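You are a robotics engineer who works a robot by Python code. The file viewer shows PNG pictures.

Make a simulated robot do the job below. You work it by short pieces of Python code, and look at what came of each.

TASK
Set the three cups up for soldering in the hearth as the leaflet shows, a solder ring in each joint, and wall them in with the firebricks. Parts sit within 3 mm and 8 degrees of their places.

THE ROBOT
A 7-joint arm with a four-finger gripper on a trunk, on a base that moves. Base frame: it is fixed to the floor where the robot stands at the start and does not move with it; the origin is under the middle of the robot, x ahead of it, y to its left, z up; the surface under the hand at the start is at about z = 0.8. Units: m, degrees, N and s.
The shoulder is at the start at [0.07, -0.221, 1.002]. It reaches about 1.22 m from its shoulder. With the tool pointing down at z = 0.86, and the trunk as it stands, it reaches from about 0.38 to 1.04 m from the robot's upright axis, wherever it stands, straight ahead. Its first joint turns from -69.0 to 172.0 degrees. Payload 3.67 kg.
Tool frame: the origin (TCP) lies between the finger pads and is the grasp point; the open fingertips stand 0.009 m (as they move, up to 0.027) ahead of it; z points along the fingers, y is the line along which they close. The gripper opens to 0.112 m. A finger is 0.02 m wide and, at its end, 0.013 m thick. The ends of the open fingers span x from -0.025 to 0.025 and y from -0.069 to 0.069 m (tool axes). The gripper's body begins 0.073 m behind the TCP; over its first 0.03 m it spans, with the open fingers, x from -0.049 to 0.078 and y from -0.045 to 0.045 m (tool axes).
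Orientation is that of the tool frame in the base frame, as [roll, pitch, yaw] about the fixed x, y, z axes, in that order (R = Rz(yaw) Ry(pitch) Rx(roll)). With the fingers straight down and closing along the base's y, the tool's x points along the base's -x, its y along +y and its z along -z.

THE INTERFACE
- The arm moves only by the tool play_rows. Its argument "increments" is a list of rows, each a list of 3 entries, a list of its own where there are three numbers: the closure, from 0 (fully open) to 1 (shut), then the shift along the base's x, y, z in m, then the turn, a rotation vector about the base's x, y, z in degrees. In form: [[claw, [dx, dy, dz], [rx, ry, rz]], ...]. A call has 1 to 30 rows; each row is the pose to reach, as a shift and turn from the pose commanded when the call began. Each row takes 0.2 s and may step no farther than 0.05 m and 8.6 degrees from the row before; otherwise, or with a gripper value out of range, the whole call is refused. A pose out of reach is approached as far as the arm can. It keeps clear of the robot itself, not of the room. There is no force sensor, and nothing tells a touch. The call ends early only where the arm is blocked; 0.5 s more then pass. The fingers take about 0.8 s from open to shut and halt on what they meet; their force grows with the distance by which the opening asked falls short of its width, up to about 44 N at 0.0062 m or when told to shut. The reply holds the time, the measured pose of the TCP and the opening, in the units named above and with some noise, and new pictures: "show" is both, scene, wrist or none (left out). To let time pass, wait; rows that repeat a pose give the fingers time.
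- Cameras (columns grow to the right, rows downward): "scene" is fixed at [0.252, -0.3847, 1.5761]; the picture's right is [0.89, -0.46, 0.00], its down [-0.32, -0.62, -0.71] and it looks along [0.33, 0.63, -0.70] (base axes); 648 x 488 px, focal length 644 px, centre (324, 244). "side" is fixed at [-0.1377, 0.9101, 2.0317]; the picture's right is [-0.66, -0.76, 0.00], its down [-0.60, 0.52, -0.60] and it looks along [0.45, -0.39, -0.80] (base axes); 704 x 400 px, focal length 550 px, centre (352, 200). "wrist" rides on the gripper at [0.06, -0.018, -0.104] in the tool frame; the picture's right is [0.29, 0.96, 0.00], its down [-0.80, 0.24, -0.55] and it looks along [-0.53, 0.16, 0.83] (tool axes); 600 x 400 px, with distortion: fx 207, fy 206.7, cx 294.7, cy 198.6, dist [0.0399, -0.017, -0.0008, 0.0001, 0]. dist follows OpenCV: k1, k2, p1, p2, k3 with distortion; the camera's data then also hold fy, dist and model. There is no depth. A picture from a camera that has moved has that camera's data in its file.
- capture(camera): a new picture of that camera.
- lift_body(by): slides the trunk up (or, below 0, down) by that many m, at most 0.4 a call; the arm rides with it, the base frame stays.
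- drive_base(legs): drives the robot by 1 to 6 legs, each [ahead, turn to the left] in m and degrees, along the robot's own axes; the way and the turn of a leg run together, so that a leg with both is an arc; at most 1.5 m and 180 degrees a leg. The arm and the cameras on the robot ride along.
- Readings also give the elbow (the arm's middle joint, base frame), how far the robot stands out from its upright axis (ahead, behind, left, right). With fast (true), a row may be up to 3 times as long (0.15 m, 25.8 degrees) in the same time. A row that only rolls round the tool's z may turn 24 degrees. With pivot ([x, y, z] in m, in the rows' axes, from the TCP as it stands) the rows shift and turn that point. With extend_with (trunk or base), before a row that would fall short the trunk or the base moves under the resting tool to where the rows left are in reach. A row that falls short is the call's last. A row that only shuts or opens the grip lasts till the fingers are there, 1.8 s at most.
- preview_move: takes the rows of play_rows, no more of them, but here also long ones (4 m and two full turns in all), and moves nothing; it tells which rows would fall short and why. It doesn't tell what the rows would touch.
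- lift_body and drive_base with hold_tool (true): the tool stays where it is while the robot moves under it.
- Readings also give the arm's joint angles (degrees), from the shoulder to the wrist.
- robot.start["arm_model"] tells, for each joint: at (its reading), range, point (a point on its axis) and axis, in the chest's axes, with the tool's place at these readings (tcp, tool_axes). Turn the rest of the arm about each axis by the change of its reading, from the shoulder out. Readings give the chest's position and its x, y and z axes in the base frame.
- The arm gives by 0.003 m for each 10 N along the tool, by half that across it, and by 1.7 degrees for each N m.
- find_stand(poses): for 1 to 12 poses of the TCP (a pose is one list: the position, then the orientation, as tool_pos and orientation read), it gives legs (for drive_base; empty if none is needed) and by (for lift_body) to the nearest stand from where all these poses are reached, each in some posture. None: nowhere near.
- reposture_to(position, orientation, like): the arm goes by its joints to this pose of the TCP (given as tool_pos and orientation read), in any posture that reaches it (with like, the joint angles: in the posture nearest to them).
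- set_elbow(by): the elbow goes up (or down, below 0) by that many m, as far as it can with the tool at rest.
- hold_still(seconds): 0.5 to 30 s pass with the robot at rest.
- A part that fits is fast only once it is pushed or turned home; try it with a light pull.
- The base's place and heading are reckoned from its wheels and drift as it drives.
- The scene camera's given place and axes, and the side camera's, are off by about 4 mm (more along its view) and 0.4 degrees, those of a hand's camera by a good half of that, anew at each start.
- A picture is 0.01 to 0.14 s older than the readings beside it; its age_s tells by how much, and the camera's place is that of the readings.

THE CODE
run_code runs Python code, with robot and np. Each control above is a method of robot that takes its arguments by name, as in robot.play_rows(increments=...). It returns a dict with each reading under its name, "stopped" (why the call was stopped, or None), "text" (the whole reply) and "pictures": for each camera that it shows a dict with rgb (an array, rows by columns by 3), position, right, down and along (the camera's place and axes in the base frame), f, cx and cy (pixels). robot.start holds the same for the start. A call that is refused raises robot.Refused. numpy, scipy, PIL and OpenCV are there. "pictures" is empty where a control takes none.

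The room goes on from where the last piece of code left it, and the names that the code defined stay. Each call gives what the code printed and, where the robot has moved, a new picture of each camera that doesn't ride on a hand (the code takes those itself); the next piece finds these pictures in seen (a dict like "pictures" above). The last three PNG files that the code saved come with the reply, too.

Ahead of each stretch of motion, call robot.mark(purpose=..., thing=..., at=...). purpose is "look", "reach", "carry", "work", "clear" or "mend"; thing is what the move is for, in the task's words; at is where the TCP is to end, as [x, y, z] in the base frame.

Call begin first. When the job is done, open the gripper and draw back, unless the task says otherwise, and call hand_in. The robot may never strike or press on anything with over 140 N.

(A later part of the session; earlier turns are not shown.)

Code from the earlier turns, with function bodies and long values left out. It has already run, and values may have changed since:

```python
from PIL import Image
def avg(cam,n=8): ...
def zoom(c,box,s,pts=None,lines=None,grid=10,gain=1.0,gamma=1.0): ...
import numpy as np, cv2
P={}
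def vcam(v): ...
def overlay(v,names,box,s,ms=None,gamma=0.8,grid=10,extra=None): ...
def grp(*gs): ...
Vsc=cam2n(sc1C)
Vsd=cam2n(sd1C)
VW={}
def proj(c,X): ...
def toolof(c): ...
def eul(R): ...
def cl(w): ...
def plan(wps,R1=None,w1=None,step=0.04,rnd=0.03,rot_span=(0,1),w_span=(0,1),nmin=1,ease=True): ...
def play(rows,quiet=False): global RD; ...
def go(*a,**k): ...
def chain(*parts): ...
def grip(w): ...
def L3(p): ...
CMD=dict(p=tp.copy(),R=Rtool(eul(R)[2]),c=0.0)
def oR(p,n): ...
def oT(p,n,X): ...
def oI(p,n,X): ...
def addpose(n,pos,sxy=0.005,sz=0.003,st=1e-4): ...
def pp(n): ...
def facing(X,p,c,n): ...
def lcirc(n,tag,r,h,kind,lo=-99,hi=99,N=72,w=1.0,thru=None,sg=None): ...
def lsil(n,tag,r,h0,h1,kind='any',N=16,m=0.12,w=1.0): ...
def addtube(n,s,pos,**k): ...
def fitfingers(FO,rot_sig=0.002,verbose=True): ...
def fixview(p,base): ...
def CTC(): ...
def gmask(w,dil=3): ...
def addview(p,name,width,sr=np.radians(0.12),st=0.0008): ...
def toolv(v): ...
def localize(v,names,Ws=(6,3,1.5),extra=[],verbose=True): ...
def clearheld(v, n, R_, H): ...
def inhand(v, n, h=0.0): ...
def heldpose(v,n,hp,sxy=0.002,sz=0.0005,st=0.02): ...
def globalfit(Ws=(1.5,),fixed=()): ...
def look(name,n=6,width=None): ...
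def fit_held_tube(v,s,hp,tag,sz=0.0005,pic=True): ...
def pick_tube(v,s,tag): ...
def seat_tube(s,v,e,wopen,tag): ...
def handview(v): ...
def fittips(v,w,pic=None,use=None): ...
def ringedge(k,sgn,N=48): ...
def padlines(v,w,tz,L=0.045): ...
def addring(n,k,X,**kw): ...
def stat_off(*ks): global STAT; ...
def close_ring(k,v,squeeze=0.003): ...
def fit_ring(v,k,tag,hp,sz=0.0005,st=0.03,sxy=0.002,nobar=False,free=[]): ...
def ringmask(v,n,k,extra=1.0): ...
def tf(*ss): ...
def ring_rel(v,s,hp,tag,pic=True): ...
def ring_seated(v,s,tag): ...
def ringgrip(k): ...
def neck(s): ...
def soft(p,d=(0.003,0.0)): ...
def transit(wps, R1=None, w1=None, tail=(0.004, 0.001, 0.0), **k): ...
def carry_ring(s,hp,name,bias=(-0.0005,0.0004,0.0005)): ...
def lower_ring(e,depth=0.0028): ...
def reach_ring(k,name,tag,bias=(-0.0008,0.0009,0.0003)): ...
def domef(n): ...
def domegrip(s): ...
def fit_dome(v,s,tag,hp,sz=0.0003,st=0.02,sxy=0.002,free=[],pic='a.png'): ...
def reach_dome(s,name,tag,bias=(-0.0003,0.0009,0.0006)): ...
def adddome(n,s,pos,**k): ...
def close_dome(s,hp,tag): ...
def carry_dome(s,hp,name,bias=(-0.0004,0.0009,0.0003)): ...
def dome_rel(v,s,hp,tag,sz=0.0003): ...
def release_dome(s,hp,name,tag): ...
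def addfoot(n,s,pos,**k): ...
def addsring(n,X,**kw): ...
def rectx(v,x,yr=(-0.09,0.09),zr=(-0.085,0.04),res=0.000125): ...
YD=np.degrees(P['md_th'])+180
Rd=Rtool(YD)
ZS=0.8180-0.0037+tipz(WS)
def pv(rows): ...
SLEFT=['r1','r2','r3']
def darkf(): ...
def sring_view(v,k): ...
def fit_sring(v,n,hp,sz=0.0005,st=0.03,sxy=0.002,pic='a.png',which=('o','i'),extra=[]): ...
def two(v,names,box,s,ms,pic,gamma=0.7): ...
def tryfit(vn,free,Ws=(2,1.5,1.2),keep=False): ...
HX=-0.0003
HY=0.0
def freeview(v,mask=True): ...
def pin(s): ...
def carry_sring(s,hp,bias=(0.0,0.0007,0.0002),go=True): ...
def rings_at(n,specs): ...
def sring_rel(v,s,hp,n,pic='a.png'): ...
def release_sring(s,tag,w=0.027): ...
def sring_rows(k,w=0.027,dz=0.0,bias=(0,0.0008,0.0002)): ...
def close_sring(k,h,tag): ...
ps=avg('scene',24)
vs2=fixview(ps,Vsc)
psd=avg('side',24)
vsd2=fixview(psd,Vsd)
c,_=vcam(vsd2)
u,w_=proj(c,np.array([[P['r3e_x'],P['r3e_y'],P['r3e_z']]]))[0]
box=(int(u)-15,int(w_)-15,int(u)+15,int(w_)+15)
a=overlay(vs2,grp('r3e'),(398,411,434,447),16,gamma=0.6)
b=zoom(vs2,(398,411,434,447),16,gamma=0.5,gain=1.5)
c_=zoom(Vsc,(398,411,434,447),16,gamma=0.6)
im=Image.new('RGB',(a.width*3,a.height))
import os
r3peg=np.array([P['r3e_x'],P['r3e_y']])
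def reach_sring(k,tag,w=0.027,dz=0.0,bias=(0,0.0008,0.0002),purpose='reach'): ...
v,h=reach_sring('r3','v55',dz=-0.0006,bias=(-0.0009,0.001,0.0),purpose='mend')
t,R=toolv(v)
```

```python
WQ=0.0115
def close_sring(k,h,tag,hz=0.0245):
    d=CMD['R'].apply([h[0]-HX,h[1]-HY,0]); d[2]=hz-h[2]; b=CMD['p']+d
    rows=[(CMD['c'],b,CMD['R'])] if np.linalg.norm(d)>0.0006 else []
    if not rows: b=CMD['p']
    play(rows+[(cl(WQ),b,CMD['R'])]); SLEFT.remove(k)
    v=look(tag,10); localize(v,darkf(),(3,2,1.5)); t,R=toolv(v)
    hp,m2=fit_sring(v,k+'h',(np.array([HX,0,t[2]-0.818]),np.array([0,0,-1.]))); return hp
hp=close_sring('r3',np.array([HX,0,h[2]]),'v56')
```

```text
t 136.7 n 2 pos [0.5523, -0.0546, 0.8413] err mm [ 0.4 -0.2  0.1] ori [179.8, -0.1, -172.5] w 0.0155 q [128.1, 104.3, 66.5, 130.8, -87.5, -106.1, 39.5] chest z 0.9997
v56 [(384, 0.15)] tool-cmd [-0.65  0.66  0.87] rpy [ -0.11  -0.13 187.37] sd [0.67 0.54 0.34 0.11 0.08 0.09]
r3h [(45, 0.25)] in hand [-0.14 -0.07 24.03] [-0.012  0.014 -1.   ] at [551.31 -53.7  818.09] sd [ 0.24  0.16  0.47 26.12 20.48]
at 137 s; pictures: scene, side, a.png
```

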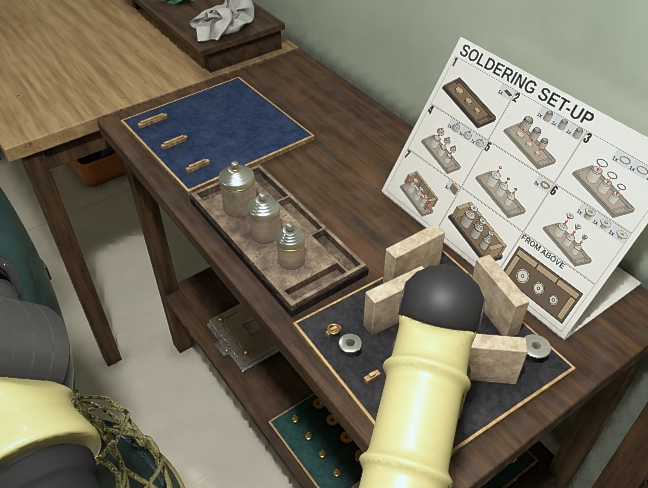

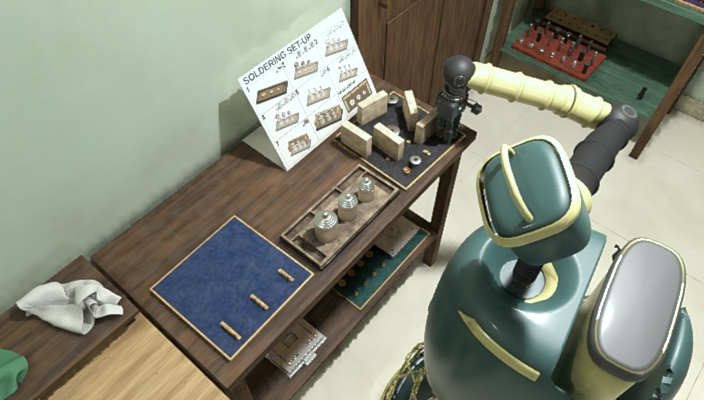

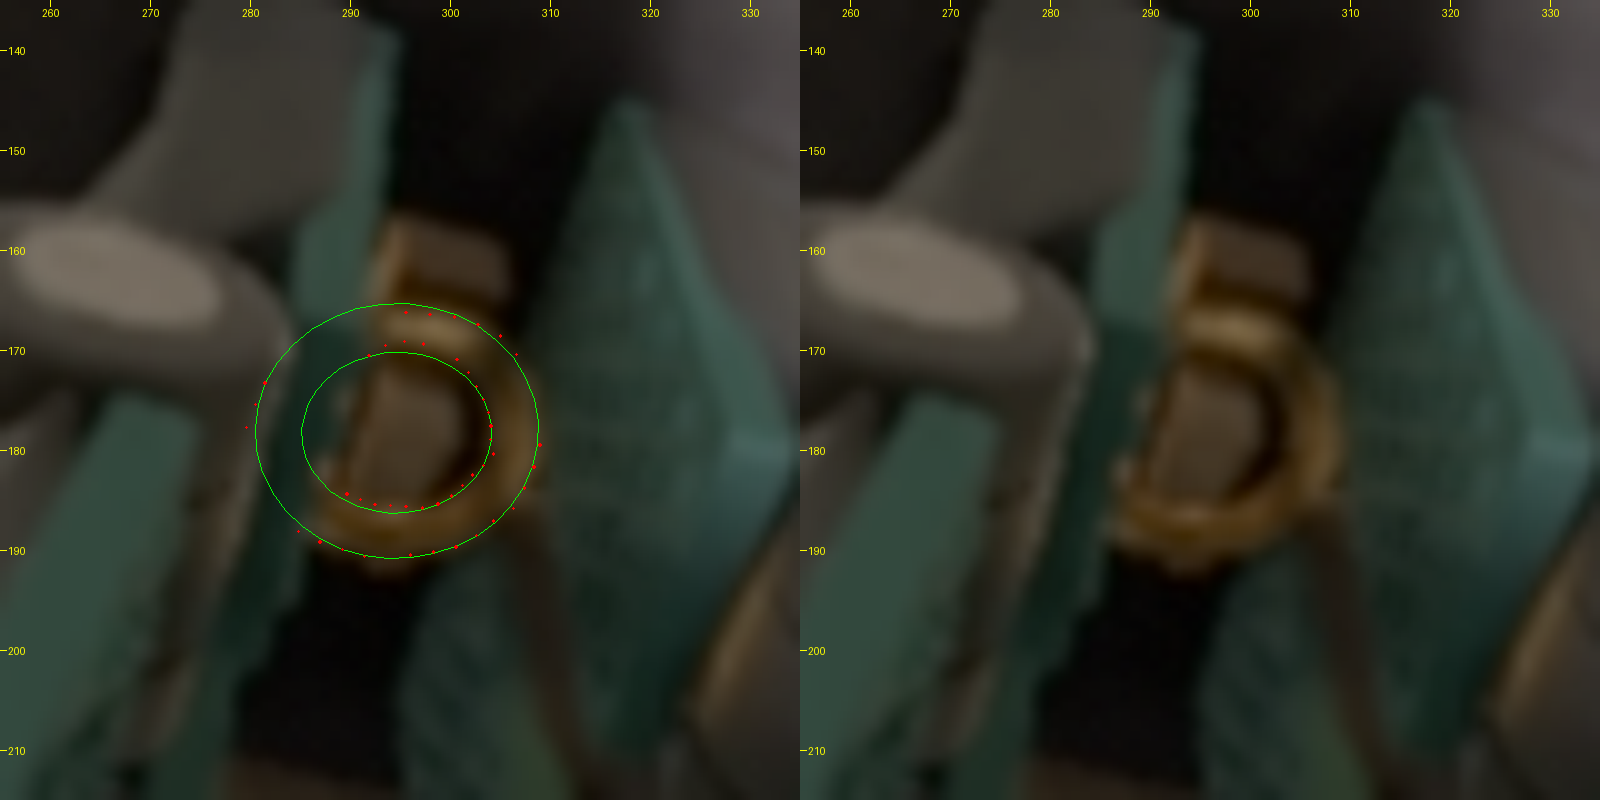

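```python
NM=dict(L='large',M='middle',S='small')
def carry_sring(s,hp,bias=(-0.0005,0.0005,0.0008)):
    N=pin(s); p0=CMD['p'].copy(); hov=N+[0,0,0.0045+hp[0][2]]-CMD['R'].apply(hp[0]*[1,1,0])-bias; zc=max(0.95,hov[2]+0.022)
    robot.mark(purpose='carry',thing='solder ring for the foot joint of the '+NM[s]+' cup',at=L3(hov-[0,0,0.0095]))
    play([(CMD['c'],p0+[0,0,d],CMD['R']) for d in (0.002,0.005,0.010,0.018)])
    if RD['gripper_width']<0.0142: print('LOST?'); return False
    play(transit([[p0[0],p0[1],zc],[hov[0],hov[1],zc],hov],rnd=0.035)); return True
hp=(np.array([-0.00025,0,0.0242]),np.array([0,0,-1.]))
ok=carry_sring('M',hp)
v=look('v57',10)
if ok: e=sring_rel(v,'M',hp,'r3c')
else: zoom(v,(235,115,355,235),7).save('a.png')
```

```text
t 138.0 n 4 pos [0.5527, -0.0541, 0.8591] err mm [ 0.8  0.3 -0.1] ori [179.8, -0.1, -172.5] w 0.0155 q [128.9, 103.6, 68.0, 130.5, -85.8, -107.7, 40.0] chest z 0.9996
t 142.3 n 21 pos [0.516, 0.3634, 0.9345] err mm [-0.1 -0.1  0.4] ori [179.8, 0.0, -172.5] w 0.0155 q [126.2, 48.9, 70.4, 130.8, -66.6, -81.7, 86.8] chest z 1.0017
v57 [(435, 0.1)] tool-cmd [-0.3   0.74  1.08] rpy [ -0.22  -0.13 187.41] sd [0.36 0.18 0.18 0.08 0.1  0.04]
ring - pin top: by hand [0.13 0.33 4.78]
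at 142 s; pictures: scene, side, a.png
```

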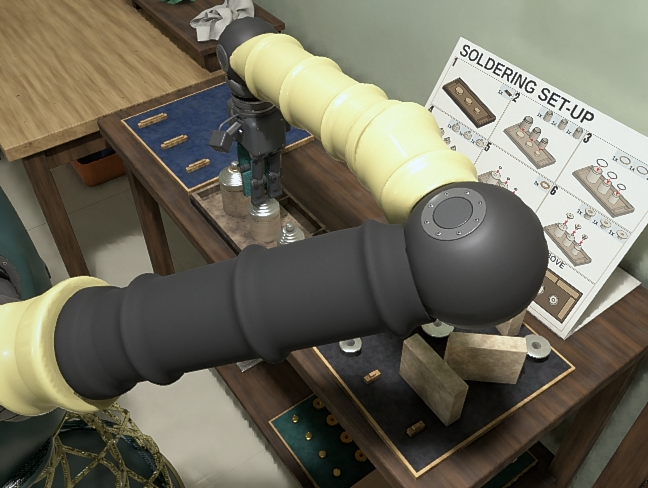

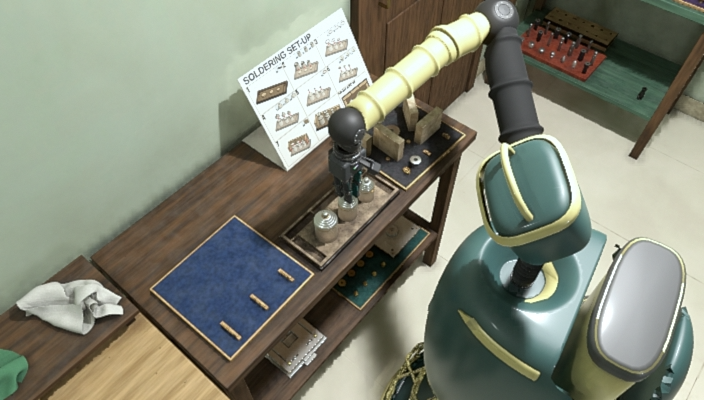

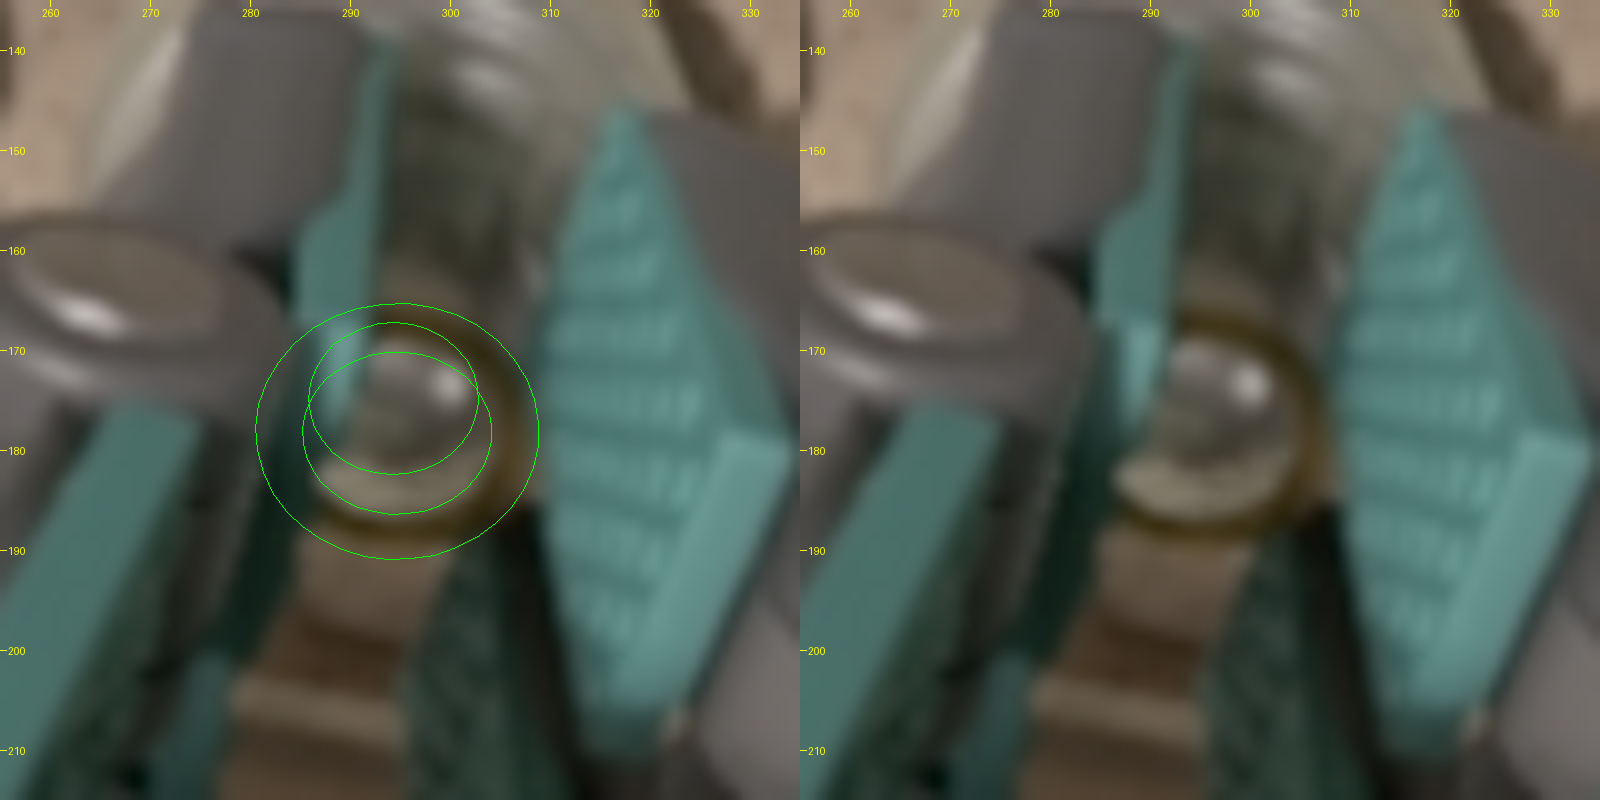

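```python
lower_ring(e+[0.0002,0.0002,0],0.0042)
v=look('v58',10); e=sring_rel(v,'M',hp,'r3d')
```

```text
t 143.3 n 3 pos [0.5153, 0.3628, 0.9252] err mm [-0.5 -0.2  0.4] ori [179.8, 0.0, -172.5] w 0.0155 q [125.2, 49.1, 70.4, 131.3, -67.8, -81.4, 87.3] chest z 1.0041
v58 [(415, 0.09)] tool-cmd [-0.71  0.25  1.36] rpy [ -0.22  -0.12 187.4 ] sd [0.34 0.17 0.18 0.08 0.09 0.04]
ring - pin top: by hand [-0.6  -0.69 -4.22]
at 143 s; pictures: scene, side, a.png
```

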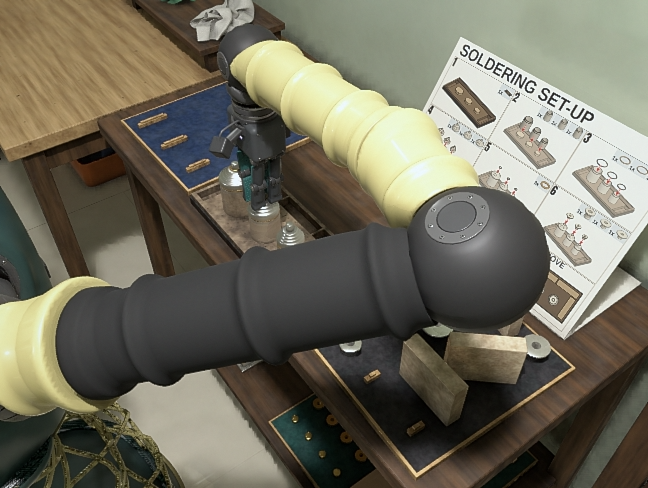

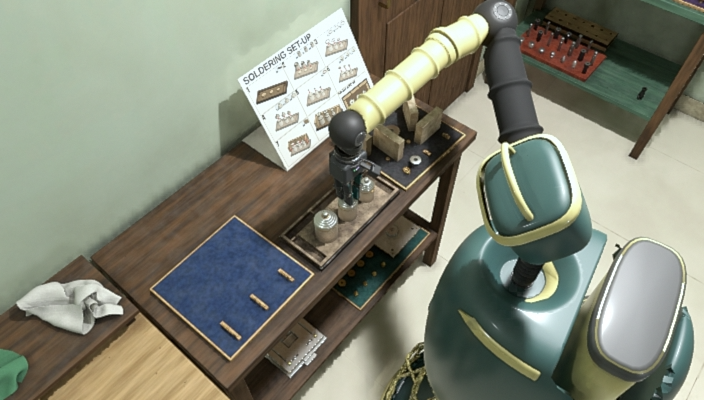

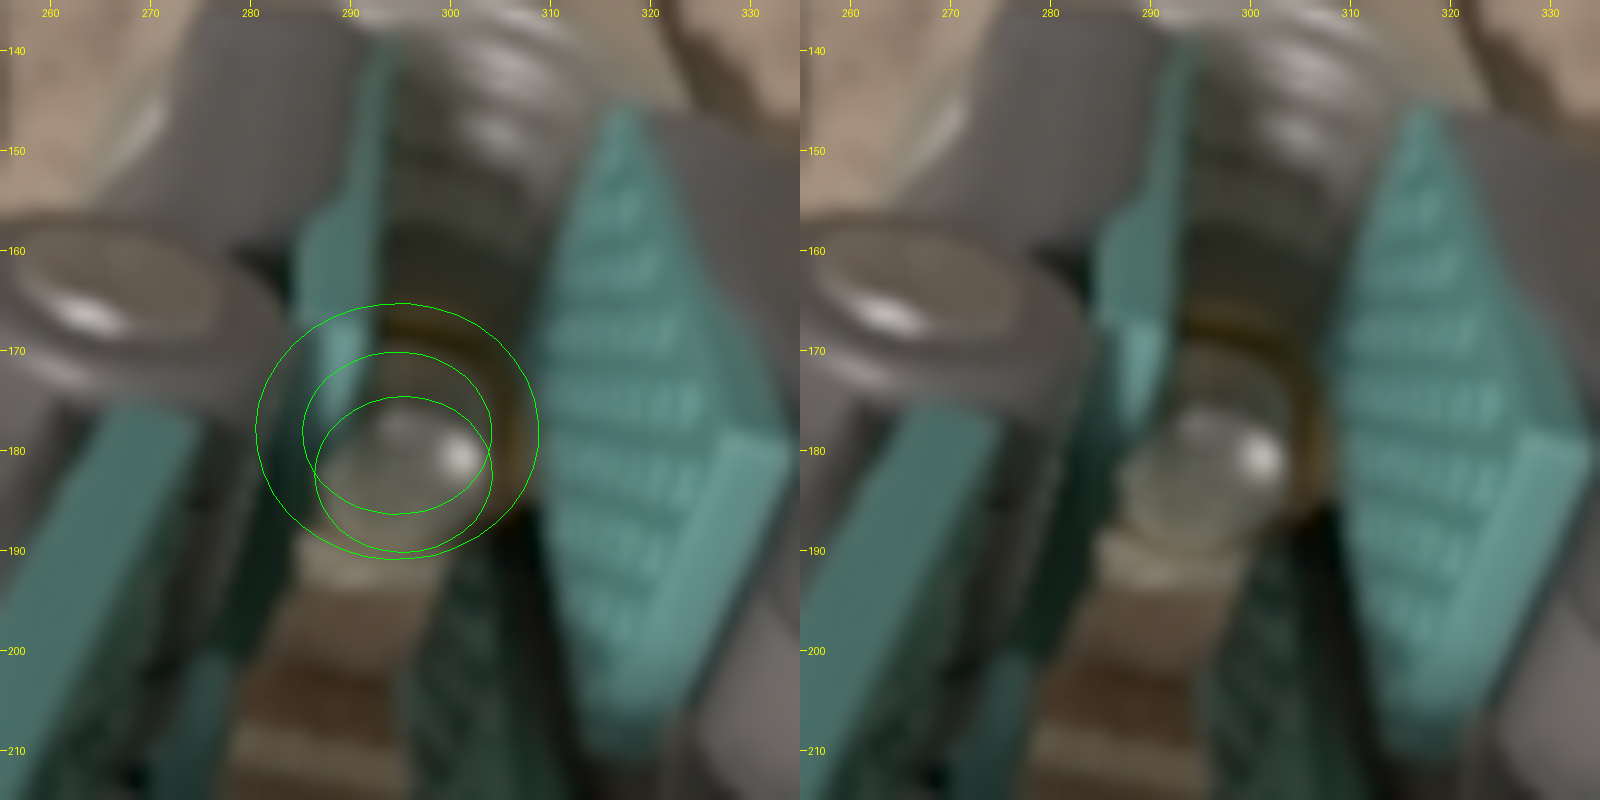

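```python
v=release_sring('M','v59',w=0.0212)
# clearance at r1
u=np.array([np.cos(np.radians(YD-180)),np.sin(np.radians(YD-180))]); vv=np.array([-u[1],u[0]])
d=np.array([P['fS_x']-P['r1e_x'],P['fS_y']-P['r1e_y']]); print('foot S from r1 (u,v)',d@u*1000,d@vv*1000,P['sFS_R']*1000)
d=np.array([P['B2_x']-P['r1e_x'],P['B2_y']-P['r1e_y']]); print('B2 from r1 (u,v)',d@u*1000,d@vv*1000)
```

```text
t 144.4 n 1 pos [0.5161, 0.3632, 0.9245] err mm [ 0.3  0.2 -0.3] ori [179.8, 0.1, -172.5] w 0.0214 q [125.2, 49.1, 70.3, 131.4, -67.9, -81.3, 87.4] chest z 1.004
v59 [(420, 0.1)] tool-cmd [-1.42  0.53  0.51] rpy [ -0.24  -0.03 187.41] sd [0.33 0.17 0.18 0.08 0.09 0.03]
foot S from r1 (u,v) 0.5590011101546501 -40.41011496667266 15.733693496238603
B2 from r1 (u,v) 93.36184215351902 -26.762245581122393
at 144 s; pictures: scene, side, a.png
```

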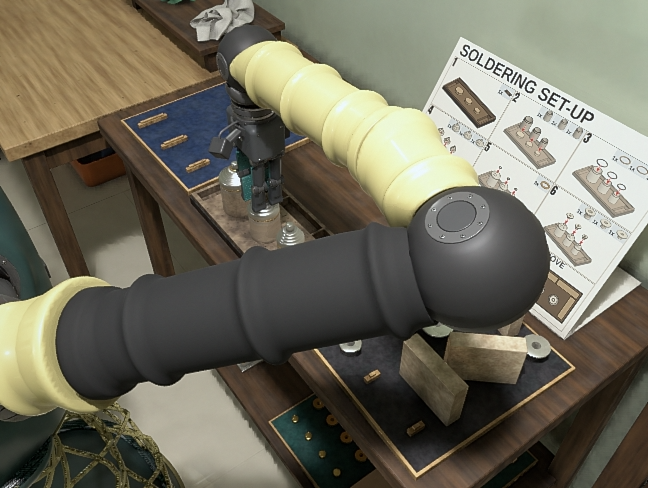

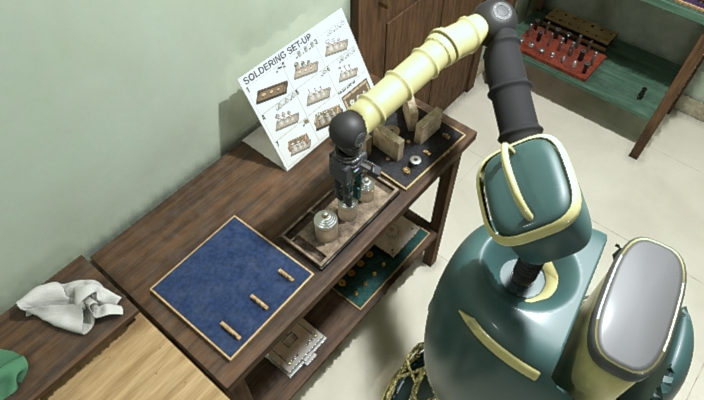

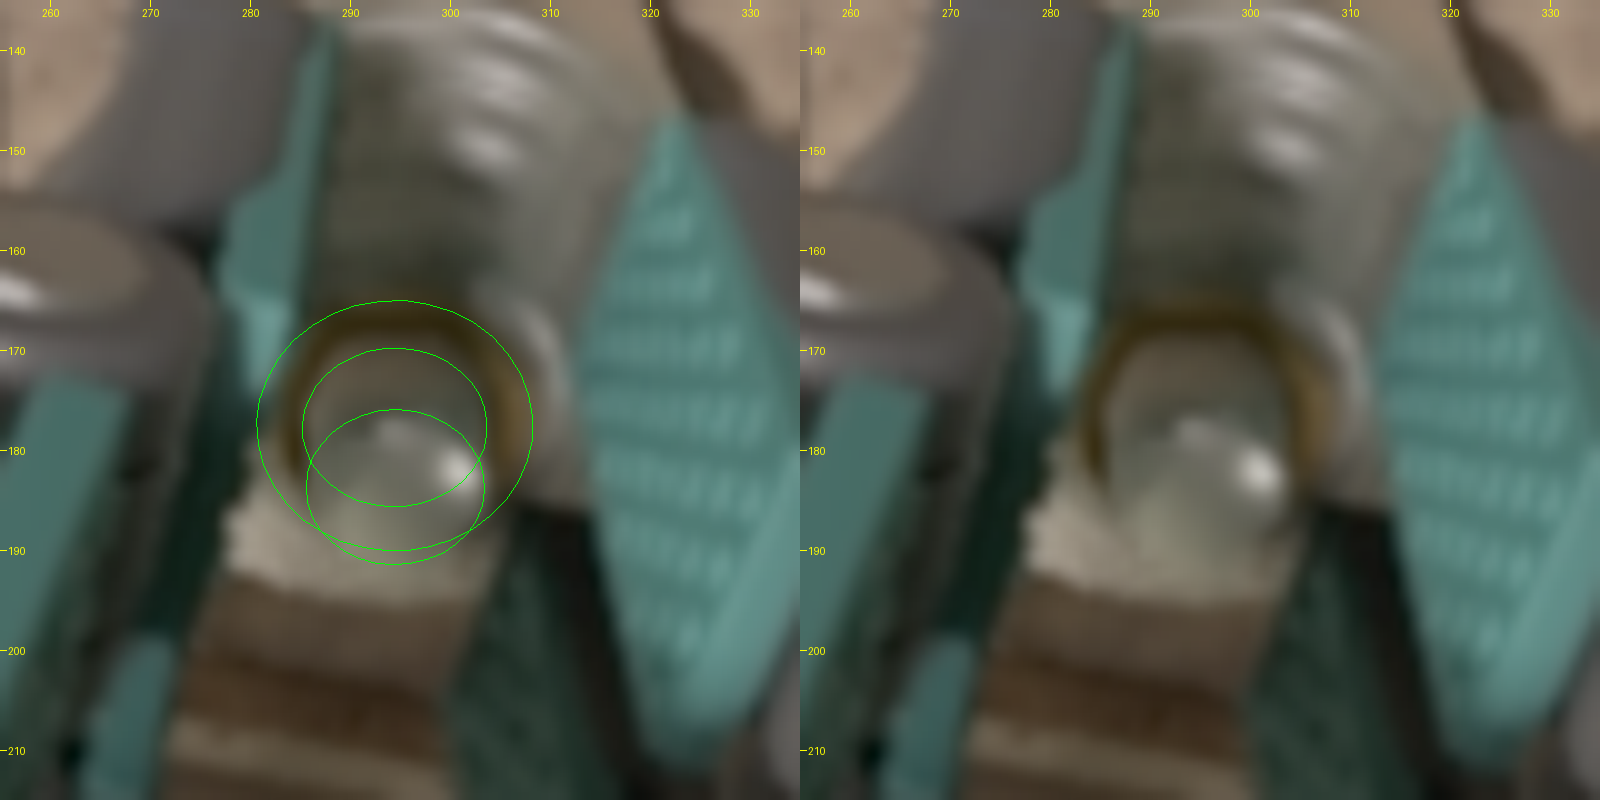

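```python
v,h=reach_sring('r1','v60',w=0.0212,dz=0.0185,bias=(0,0.0004,0.0005))
t,R=toolv(v); print('foot S in hand',(inhand(v,'fS',P['sF_H'])[0]*1000).round(2))
```

```text
every row is in reach
t 147.5 n 14 pos [0.5276, 0.1351, 0.8603] err mm [ 0.6  0.9 -1. ] ori [179.8, 0.0, -172.6] w 0.0214 q [125.4, 82.5, 64.8, 139.0, -79.6, -93.1, 66.5] chest z 1.0043
v60 [(322, 0.16)] tool-cmd [-0.06  0.71  0.27] rpy [ -0.16   0.07 187.33] sd [0.35 0.25 0.17 0.07 0.07 0.05]
r1e [(27, 0.12)] at 0.5276422918382927 0.1347591856065523 in hand [-0.58 -0.38 43.57]
foot S in hand [ -0.78 -40.81  31.55]
at 148 s; pictures: scene, side, a.png, b.png
```

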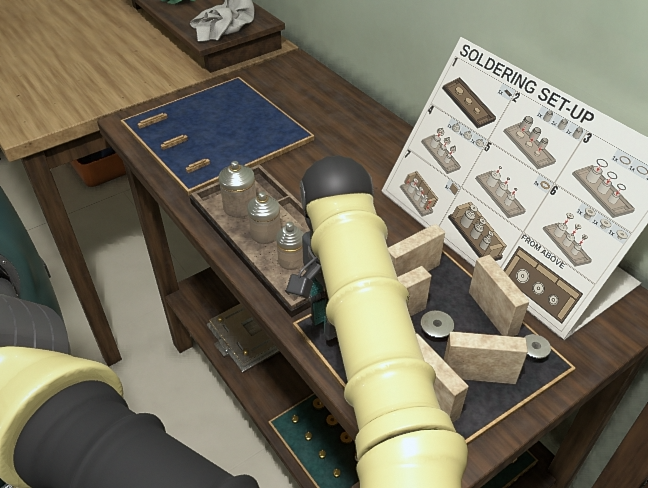

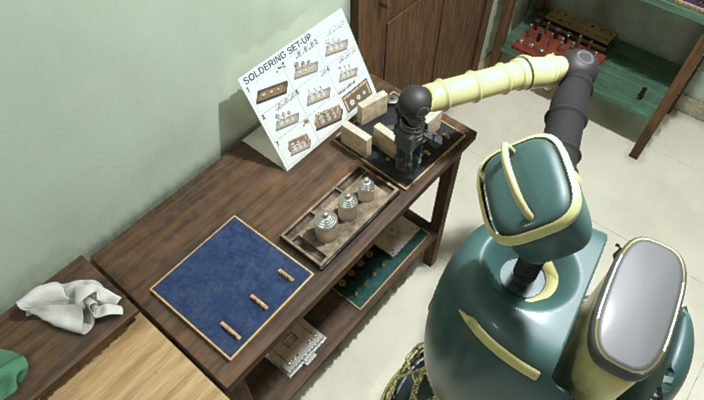

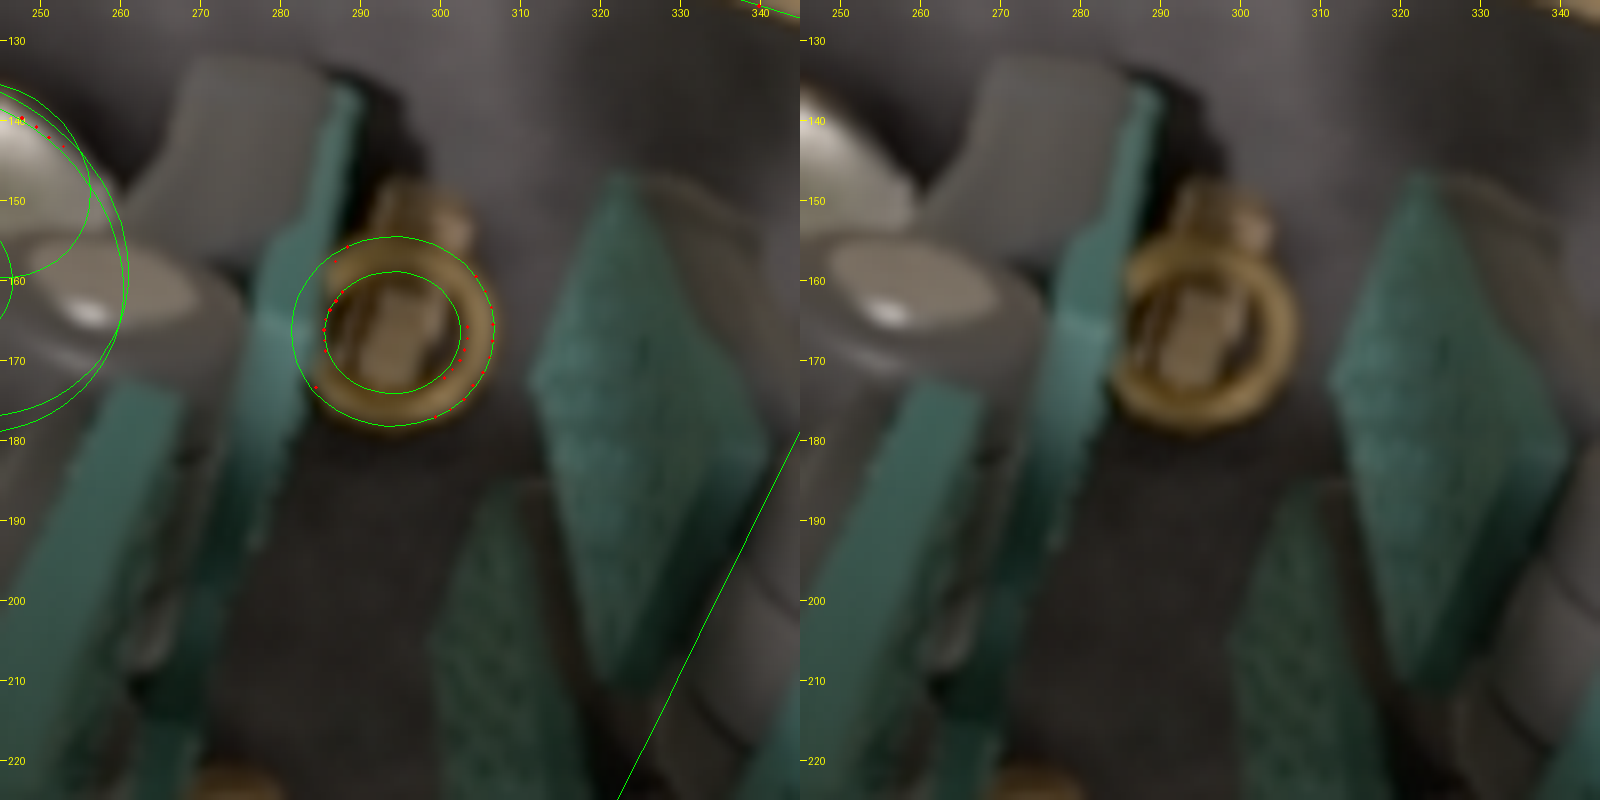

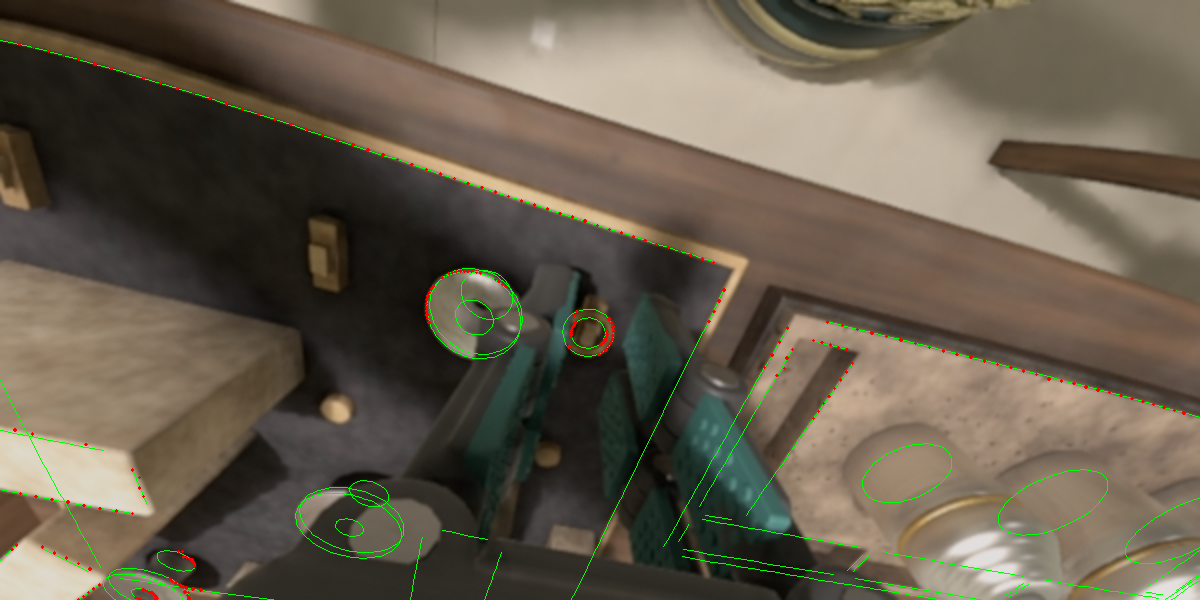

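```python
b=CMD['p']+CMD['R'].apply([h[0]-HX,0,0])-[0,0,h[2]-0.0245]; p0=CMD['p'].copy()
play([(CMD['c'],np.r_[b[:2],b[2]+d],CMD['R']) for d in (0.0165,0.012,0.007,0.003,0.0007,0.0)])
v=look('v61',10); h=sring_view(v,'r1'); print('foot S in hand',(inhand(v,'fS',P['sF_H'])[0]*1000).round(2))
```

```text
t 149.1 n 6 pos [0.527, 0.1345, 0.8423] err mm [-0.3  0.2  0.1] ori [179.8, 0.0, -172.6] w 0.0214 q [124.1, 82.7, 63.3, 139.5, -81.8, -91.4, 66.6] chest z 1.0043
v61 [(256, 0.17)] tool-cmd [-0.62  0.49  0.36] rpy [ -0.2   -0.09 187.4 ] sd [0.32 0.29 0.18 0.07 0.06 0.05]
r1e [(28, 0.18)] at 0.527825351078882 0.13443398113910418 in hand [-1.11 -0.55 24.59]
foot S in hand [ -1.09 -40.63  12.55]
at 149 s; pictures: scene, side, a.png, b.png
```

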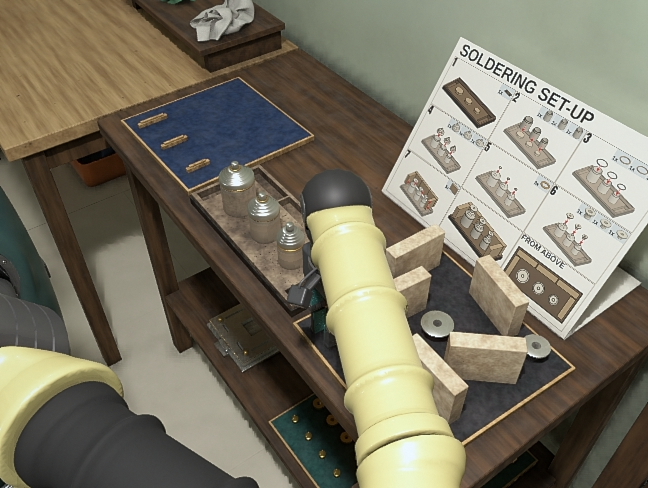

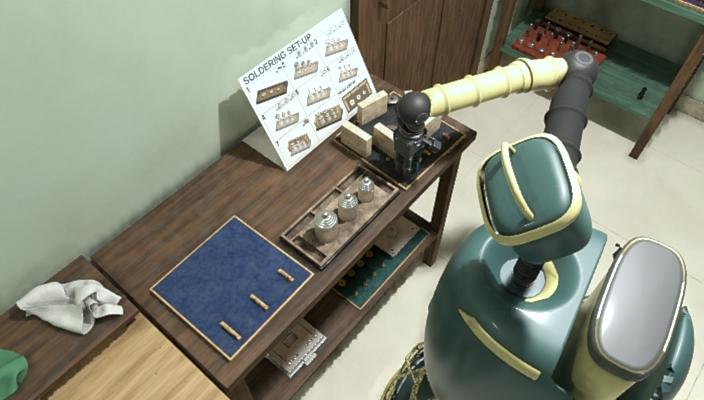

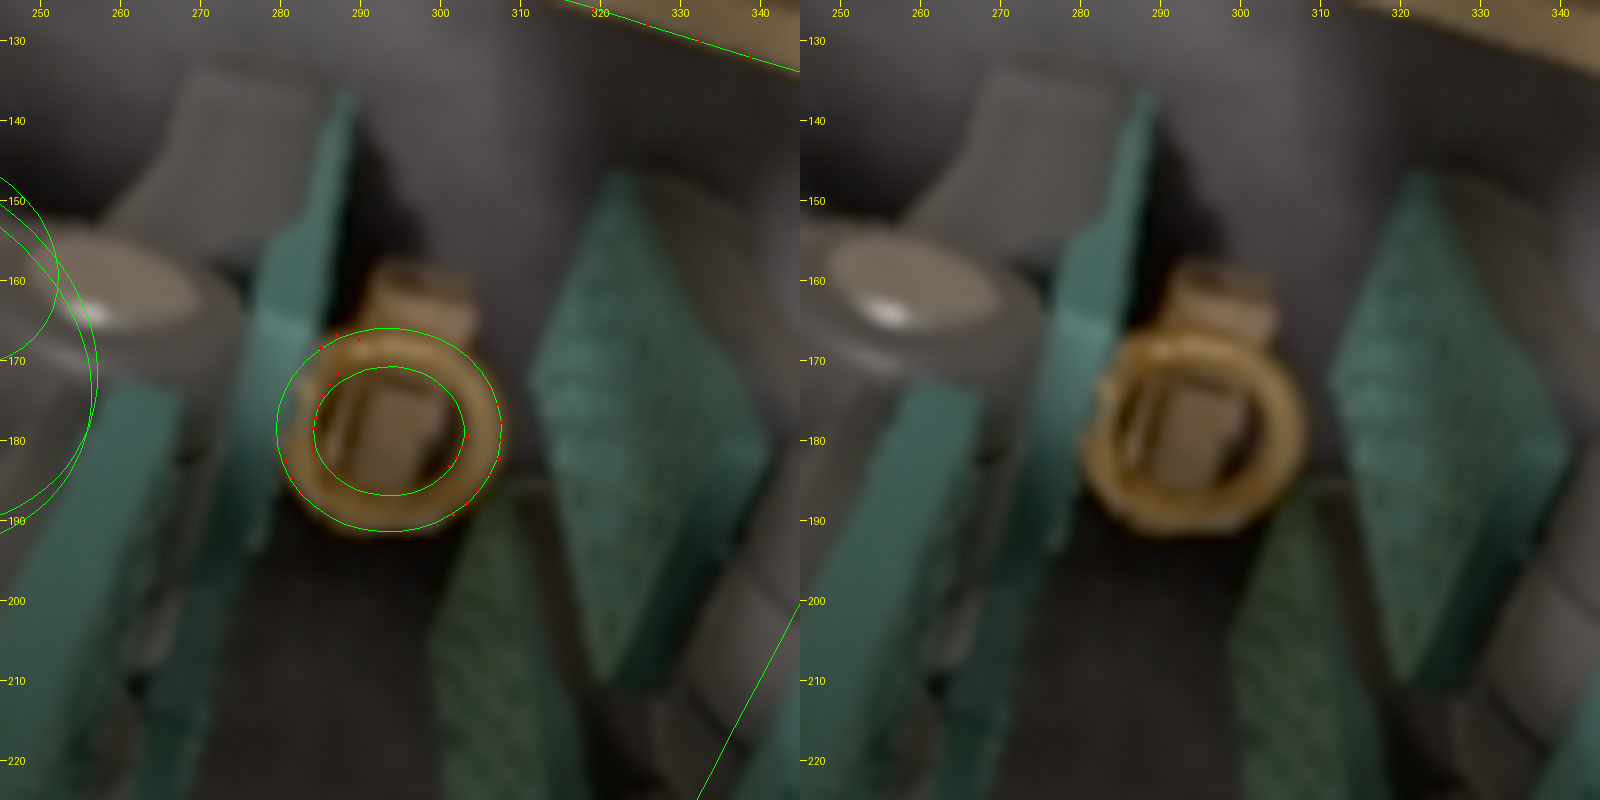

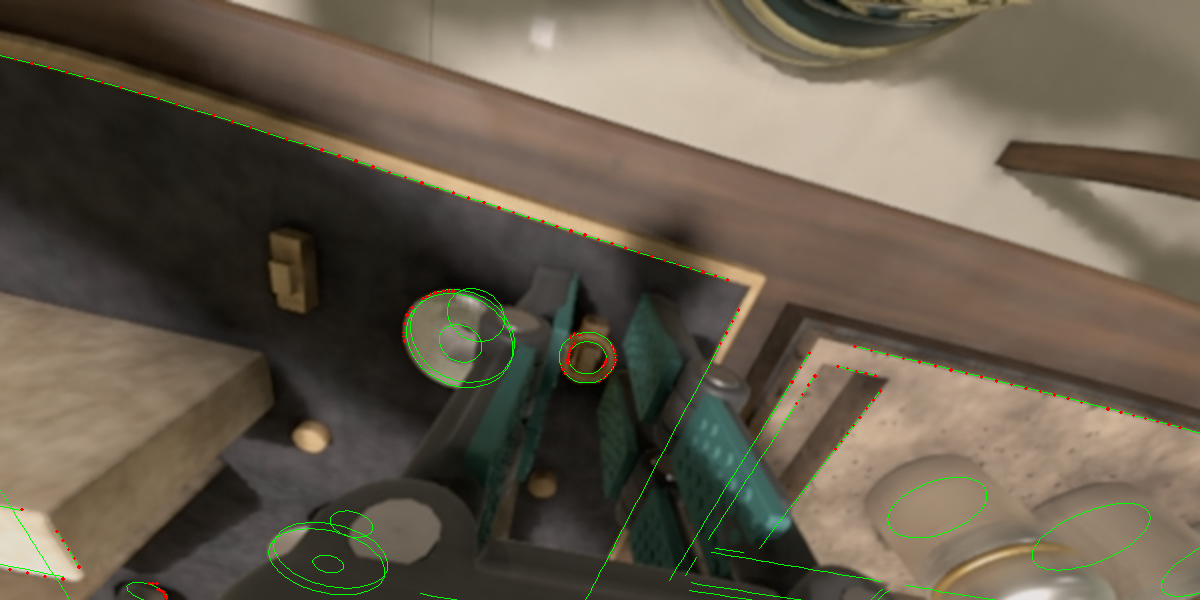

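```python
hp=close_sring('r1',np.array([h[0]+0.0001,-0.0002,h[2]]),'v62')
```

```text
t 150.1 n 2 pos [0.5293, 0.1354, 0.8411] err mm [ 1.3  1.2 -1. ] ori [179.7, 0.0, -172.5] w 0.0155 q [124.1, 82.7, 63.2, 139.3, -81.8, -91.3, 66.5] chest z 1.0044
v62 [(269, 0.17)] tool-cmd [-0.38  1.08  0.17] rpy [ -0.23  -0.1  187.4 ] sd [0.32 0.28 0.18 0.07 0.06 0.05]
r1h [(46, 0.33)] in hand [-1.12 -0.02 24.47] [-0.027  0.001 -1.   ] at [528.73 135.45 817.84] sd [ 0.25  0.17  0.47 26.87 20.11]
at 150 s; pictures: scene, side, a.png
```

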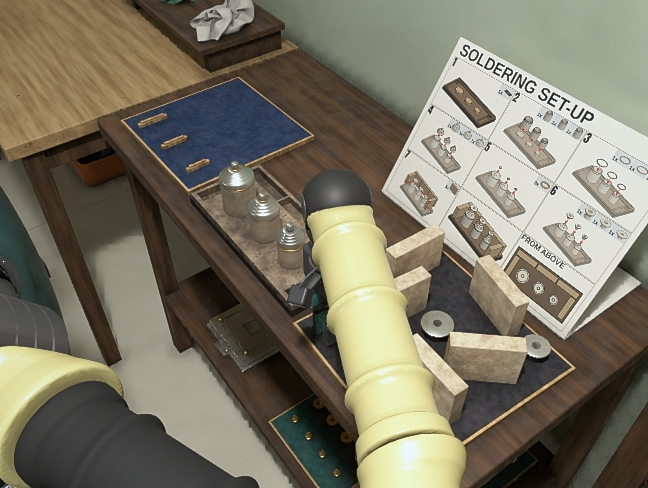

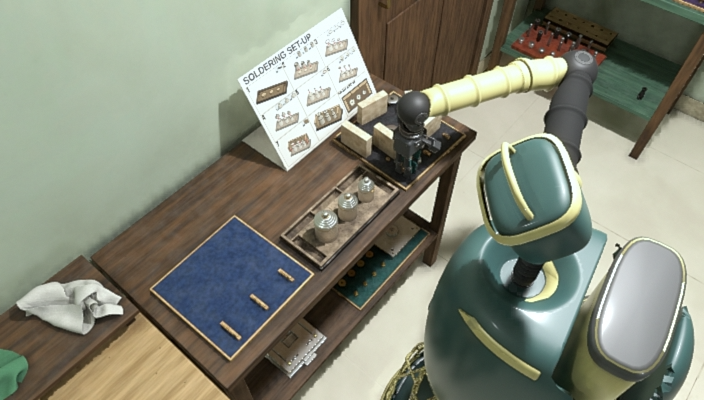

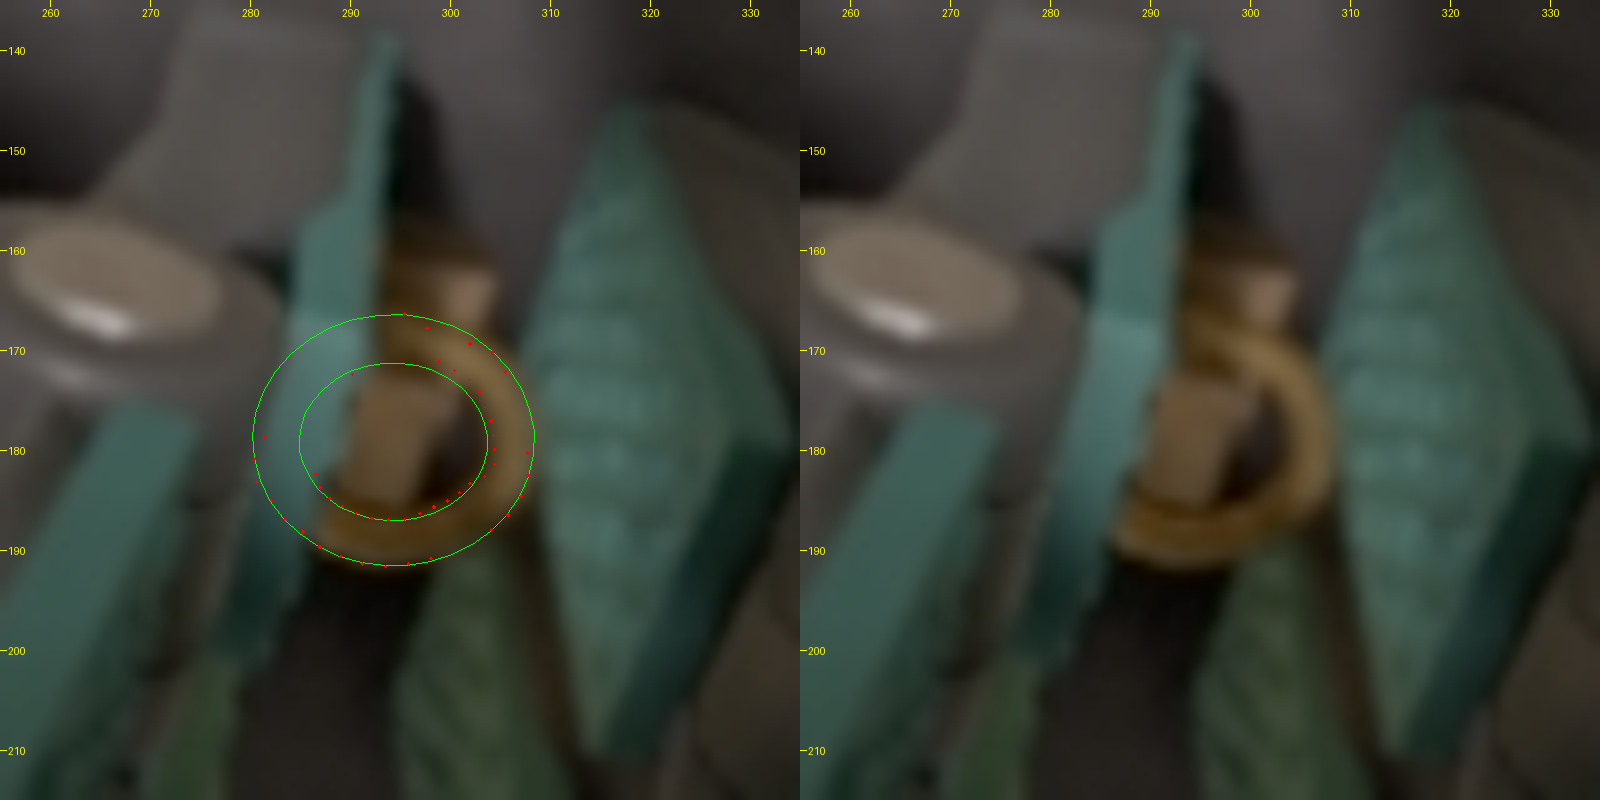

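```python
def carry_sring(s,hp,bias=(-0.0005,0.0005,0.0008),ease=(0,0)):
    N=pin(s); p0=CMD['p']+[ease[0],ease[1],0]; hov=N+[0,0,0.0045+hp[0][2]]-CMD['R'].apply(hp[0]*[1,1,0])-bias; zc=max(0.945,hov[2]+0.022)
    robot.mark(purpose='carry',thing='solder ring for the foot joint of the '+NM[s]+' cup',at=L3(hov-[0,0,0.0095]))
    play([(CMD['c'],p0+[0,0,d],CMD['R']) for d in (0.0015,0.005,0.010,0.018)])
    if RD['gripper_width']<0.0142: print('LOST?'); return False
    play(transit([[p0[0],p0[1],zc],[hov[0],hov[1],zc],hov],rnd=0.035)); return True
hp=(np.array([-0.0008,0,0.0243]),np.array([0,0,-1.]))
ok=carry_sring('S',hp,ease=(-0.0006,-0.0006),bias=(-0.0004,0.0006,0.0009))
v=look('v63',10)
if ok: e=sring_rel(v,'S',hp,'r1c')
else: zoom(v,(235,115,355,235),7).save('a.png')
```

```text
t 151.4 n 4 pos [0.5286, 0.1347, 0.8602] err mm [1.2 1.1 0.1] ori [179.7, 0.0, -172.5] w 0.0155 q [125.8, 82.5, 64.2, 138.9, -79.6, -92.9, 66.4] chest z 1.0043
t 153.8 n 11 pos [0.5297, 0.2875, 0.9266] err mm [ 0.3 -0.3  0.6] ori [179.7, 0.0, -172.5] w 0.0155 q [127.2, 59.3, 68.4, 133.5, -69.0, -85.5, 80.6] chest z 1.004
v63 [(463, 0.15)] tool-cmd [-0.68  0.36  1.43] rpy [ -0.28  -0.06 187.42] sd [0.37 0.17 0.15 0.06 0.1  0.04]
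ring - pin top: by hand [-0.32 -0.13  5.03]
at 154 s; pictures: scene, side, a.png
```

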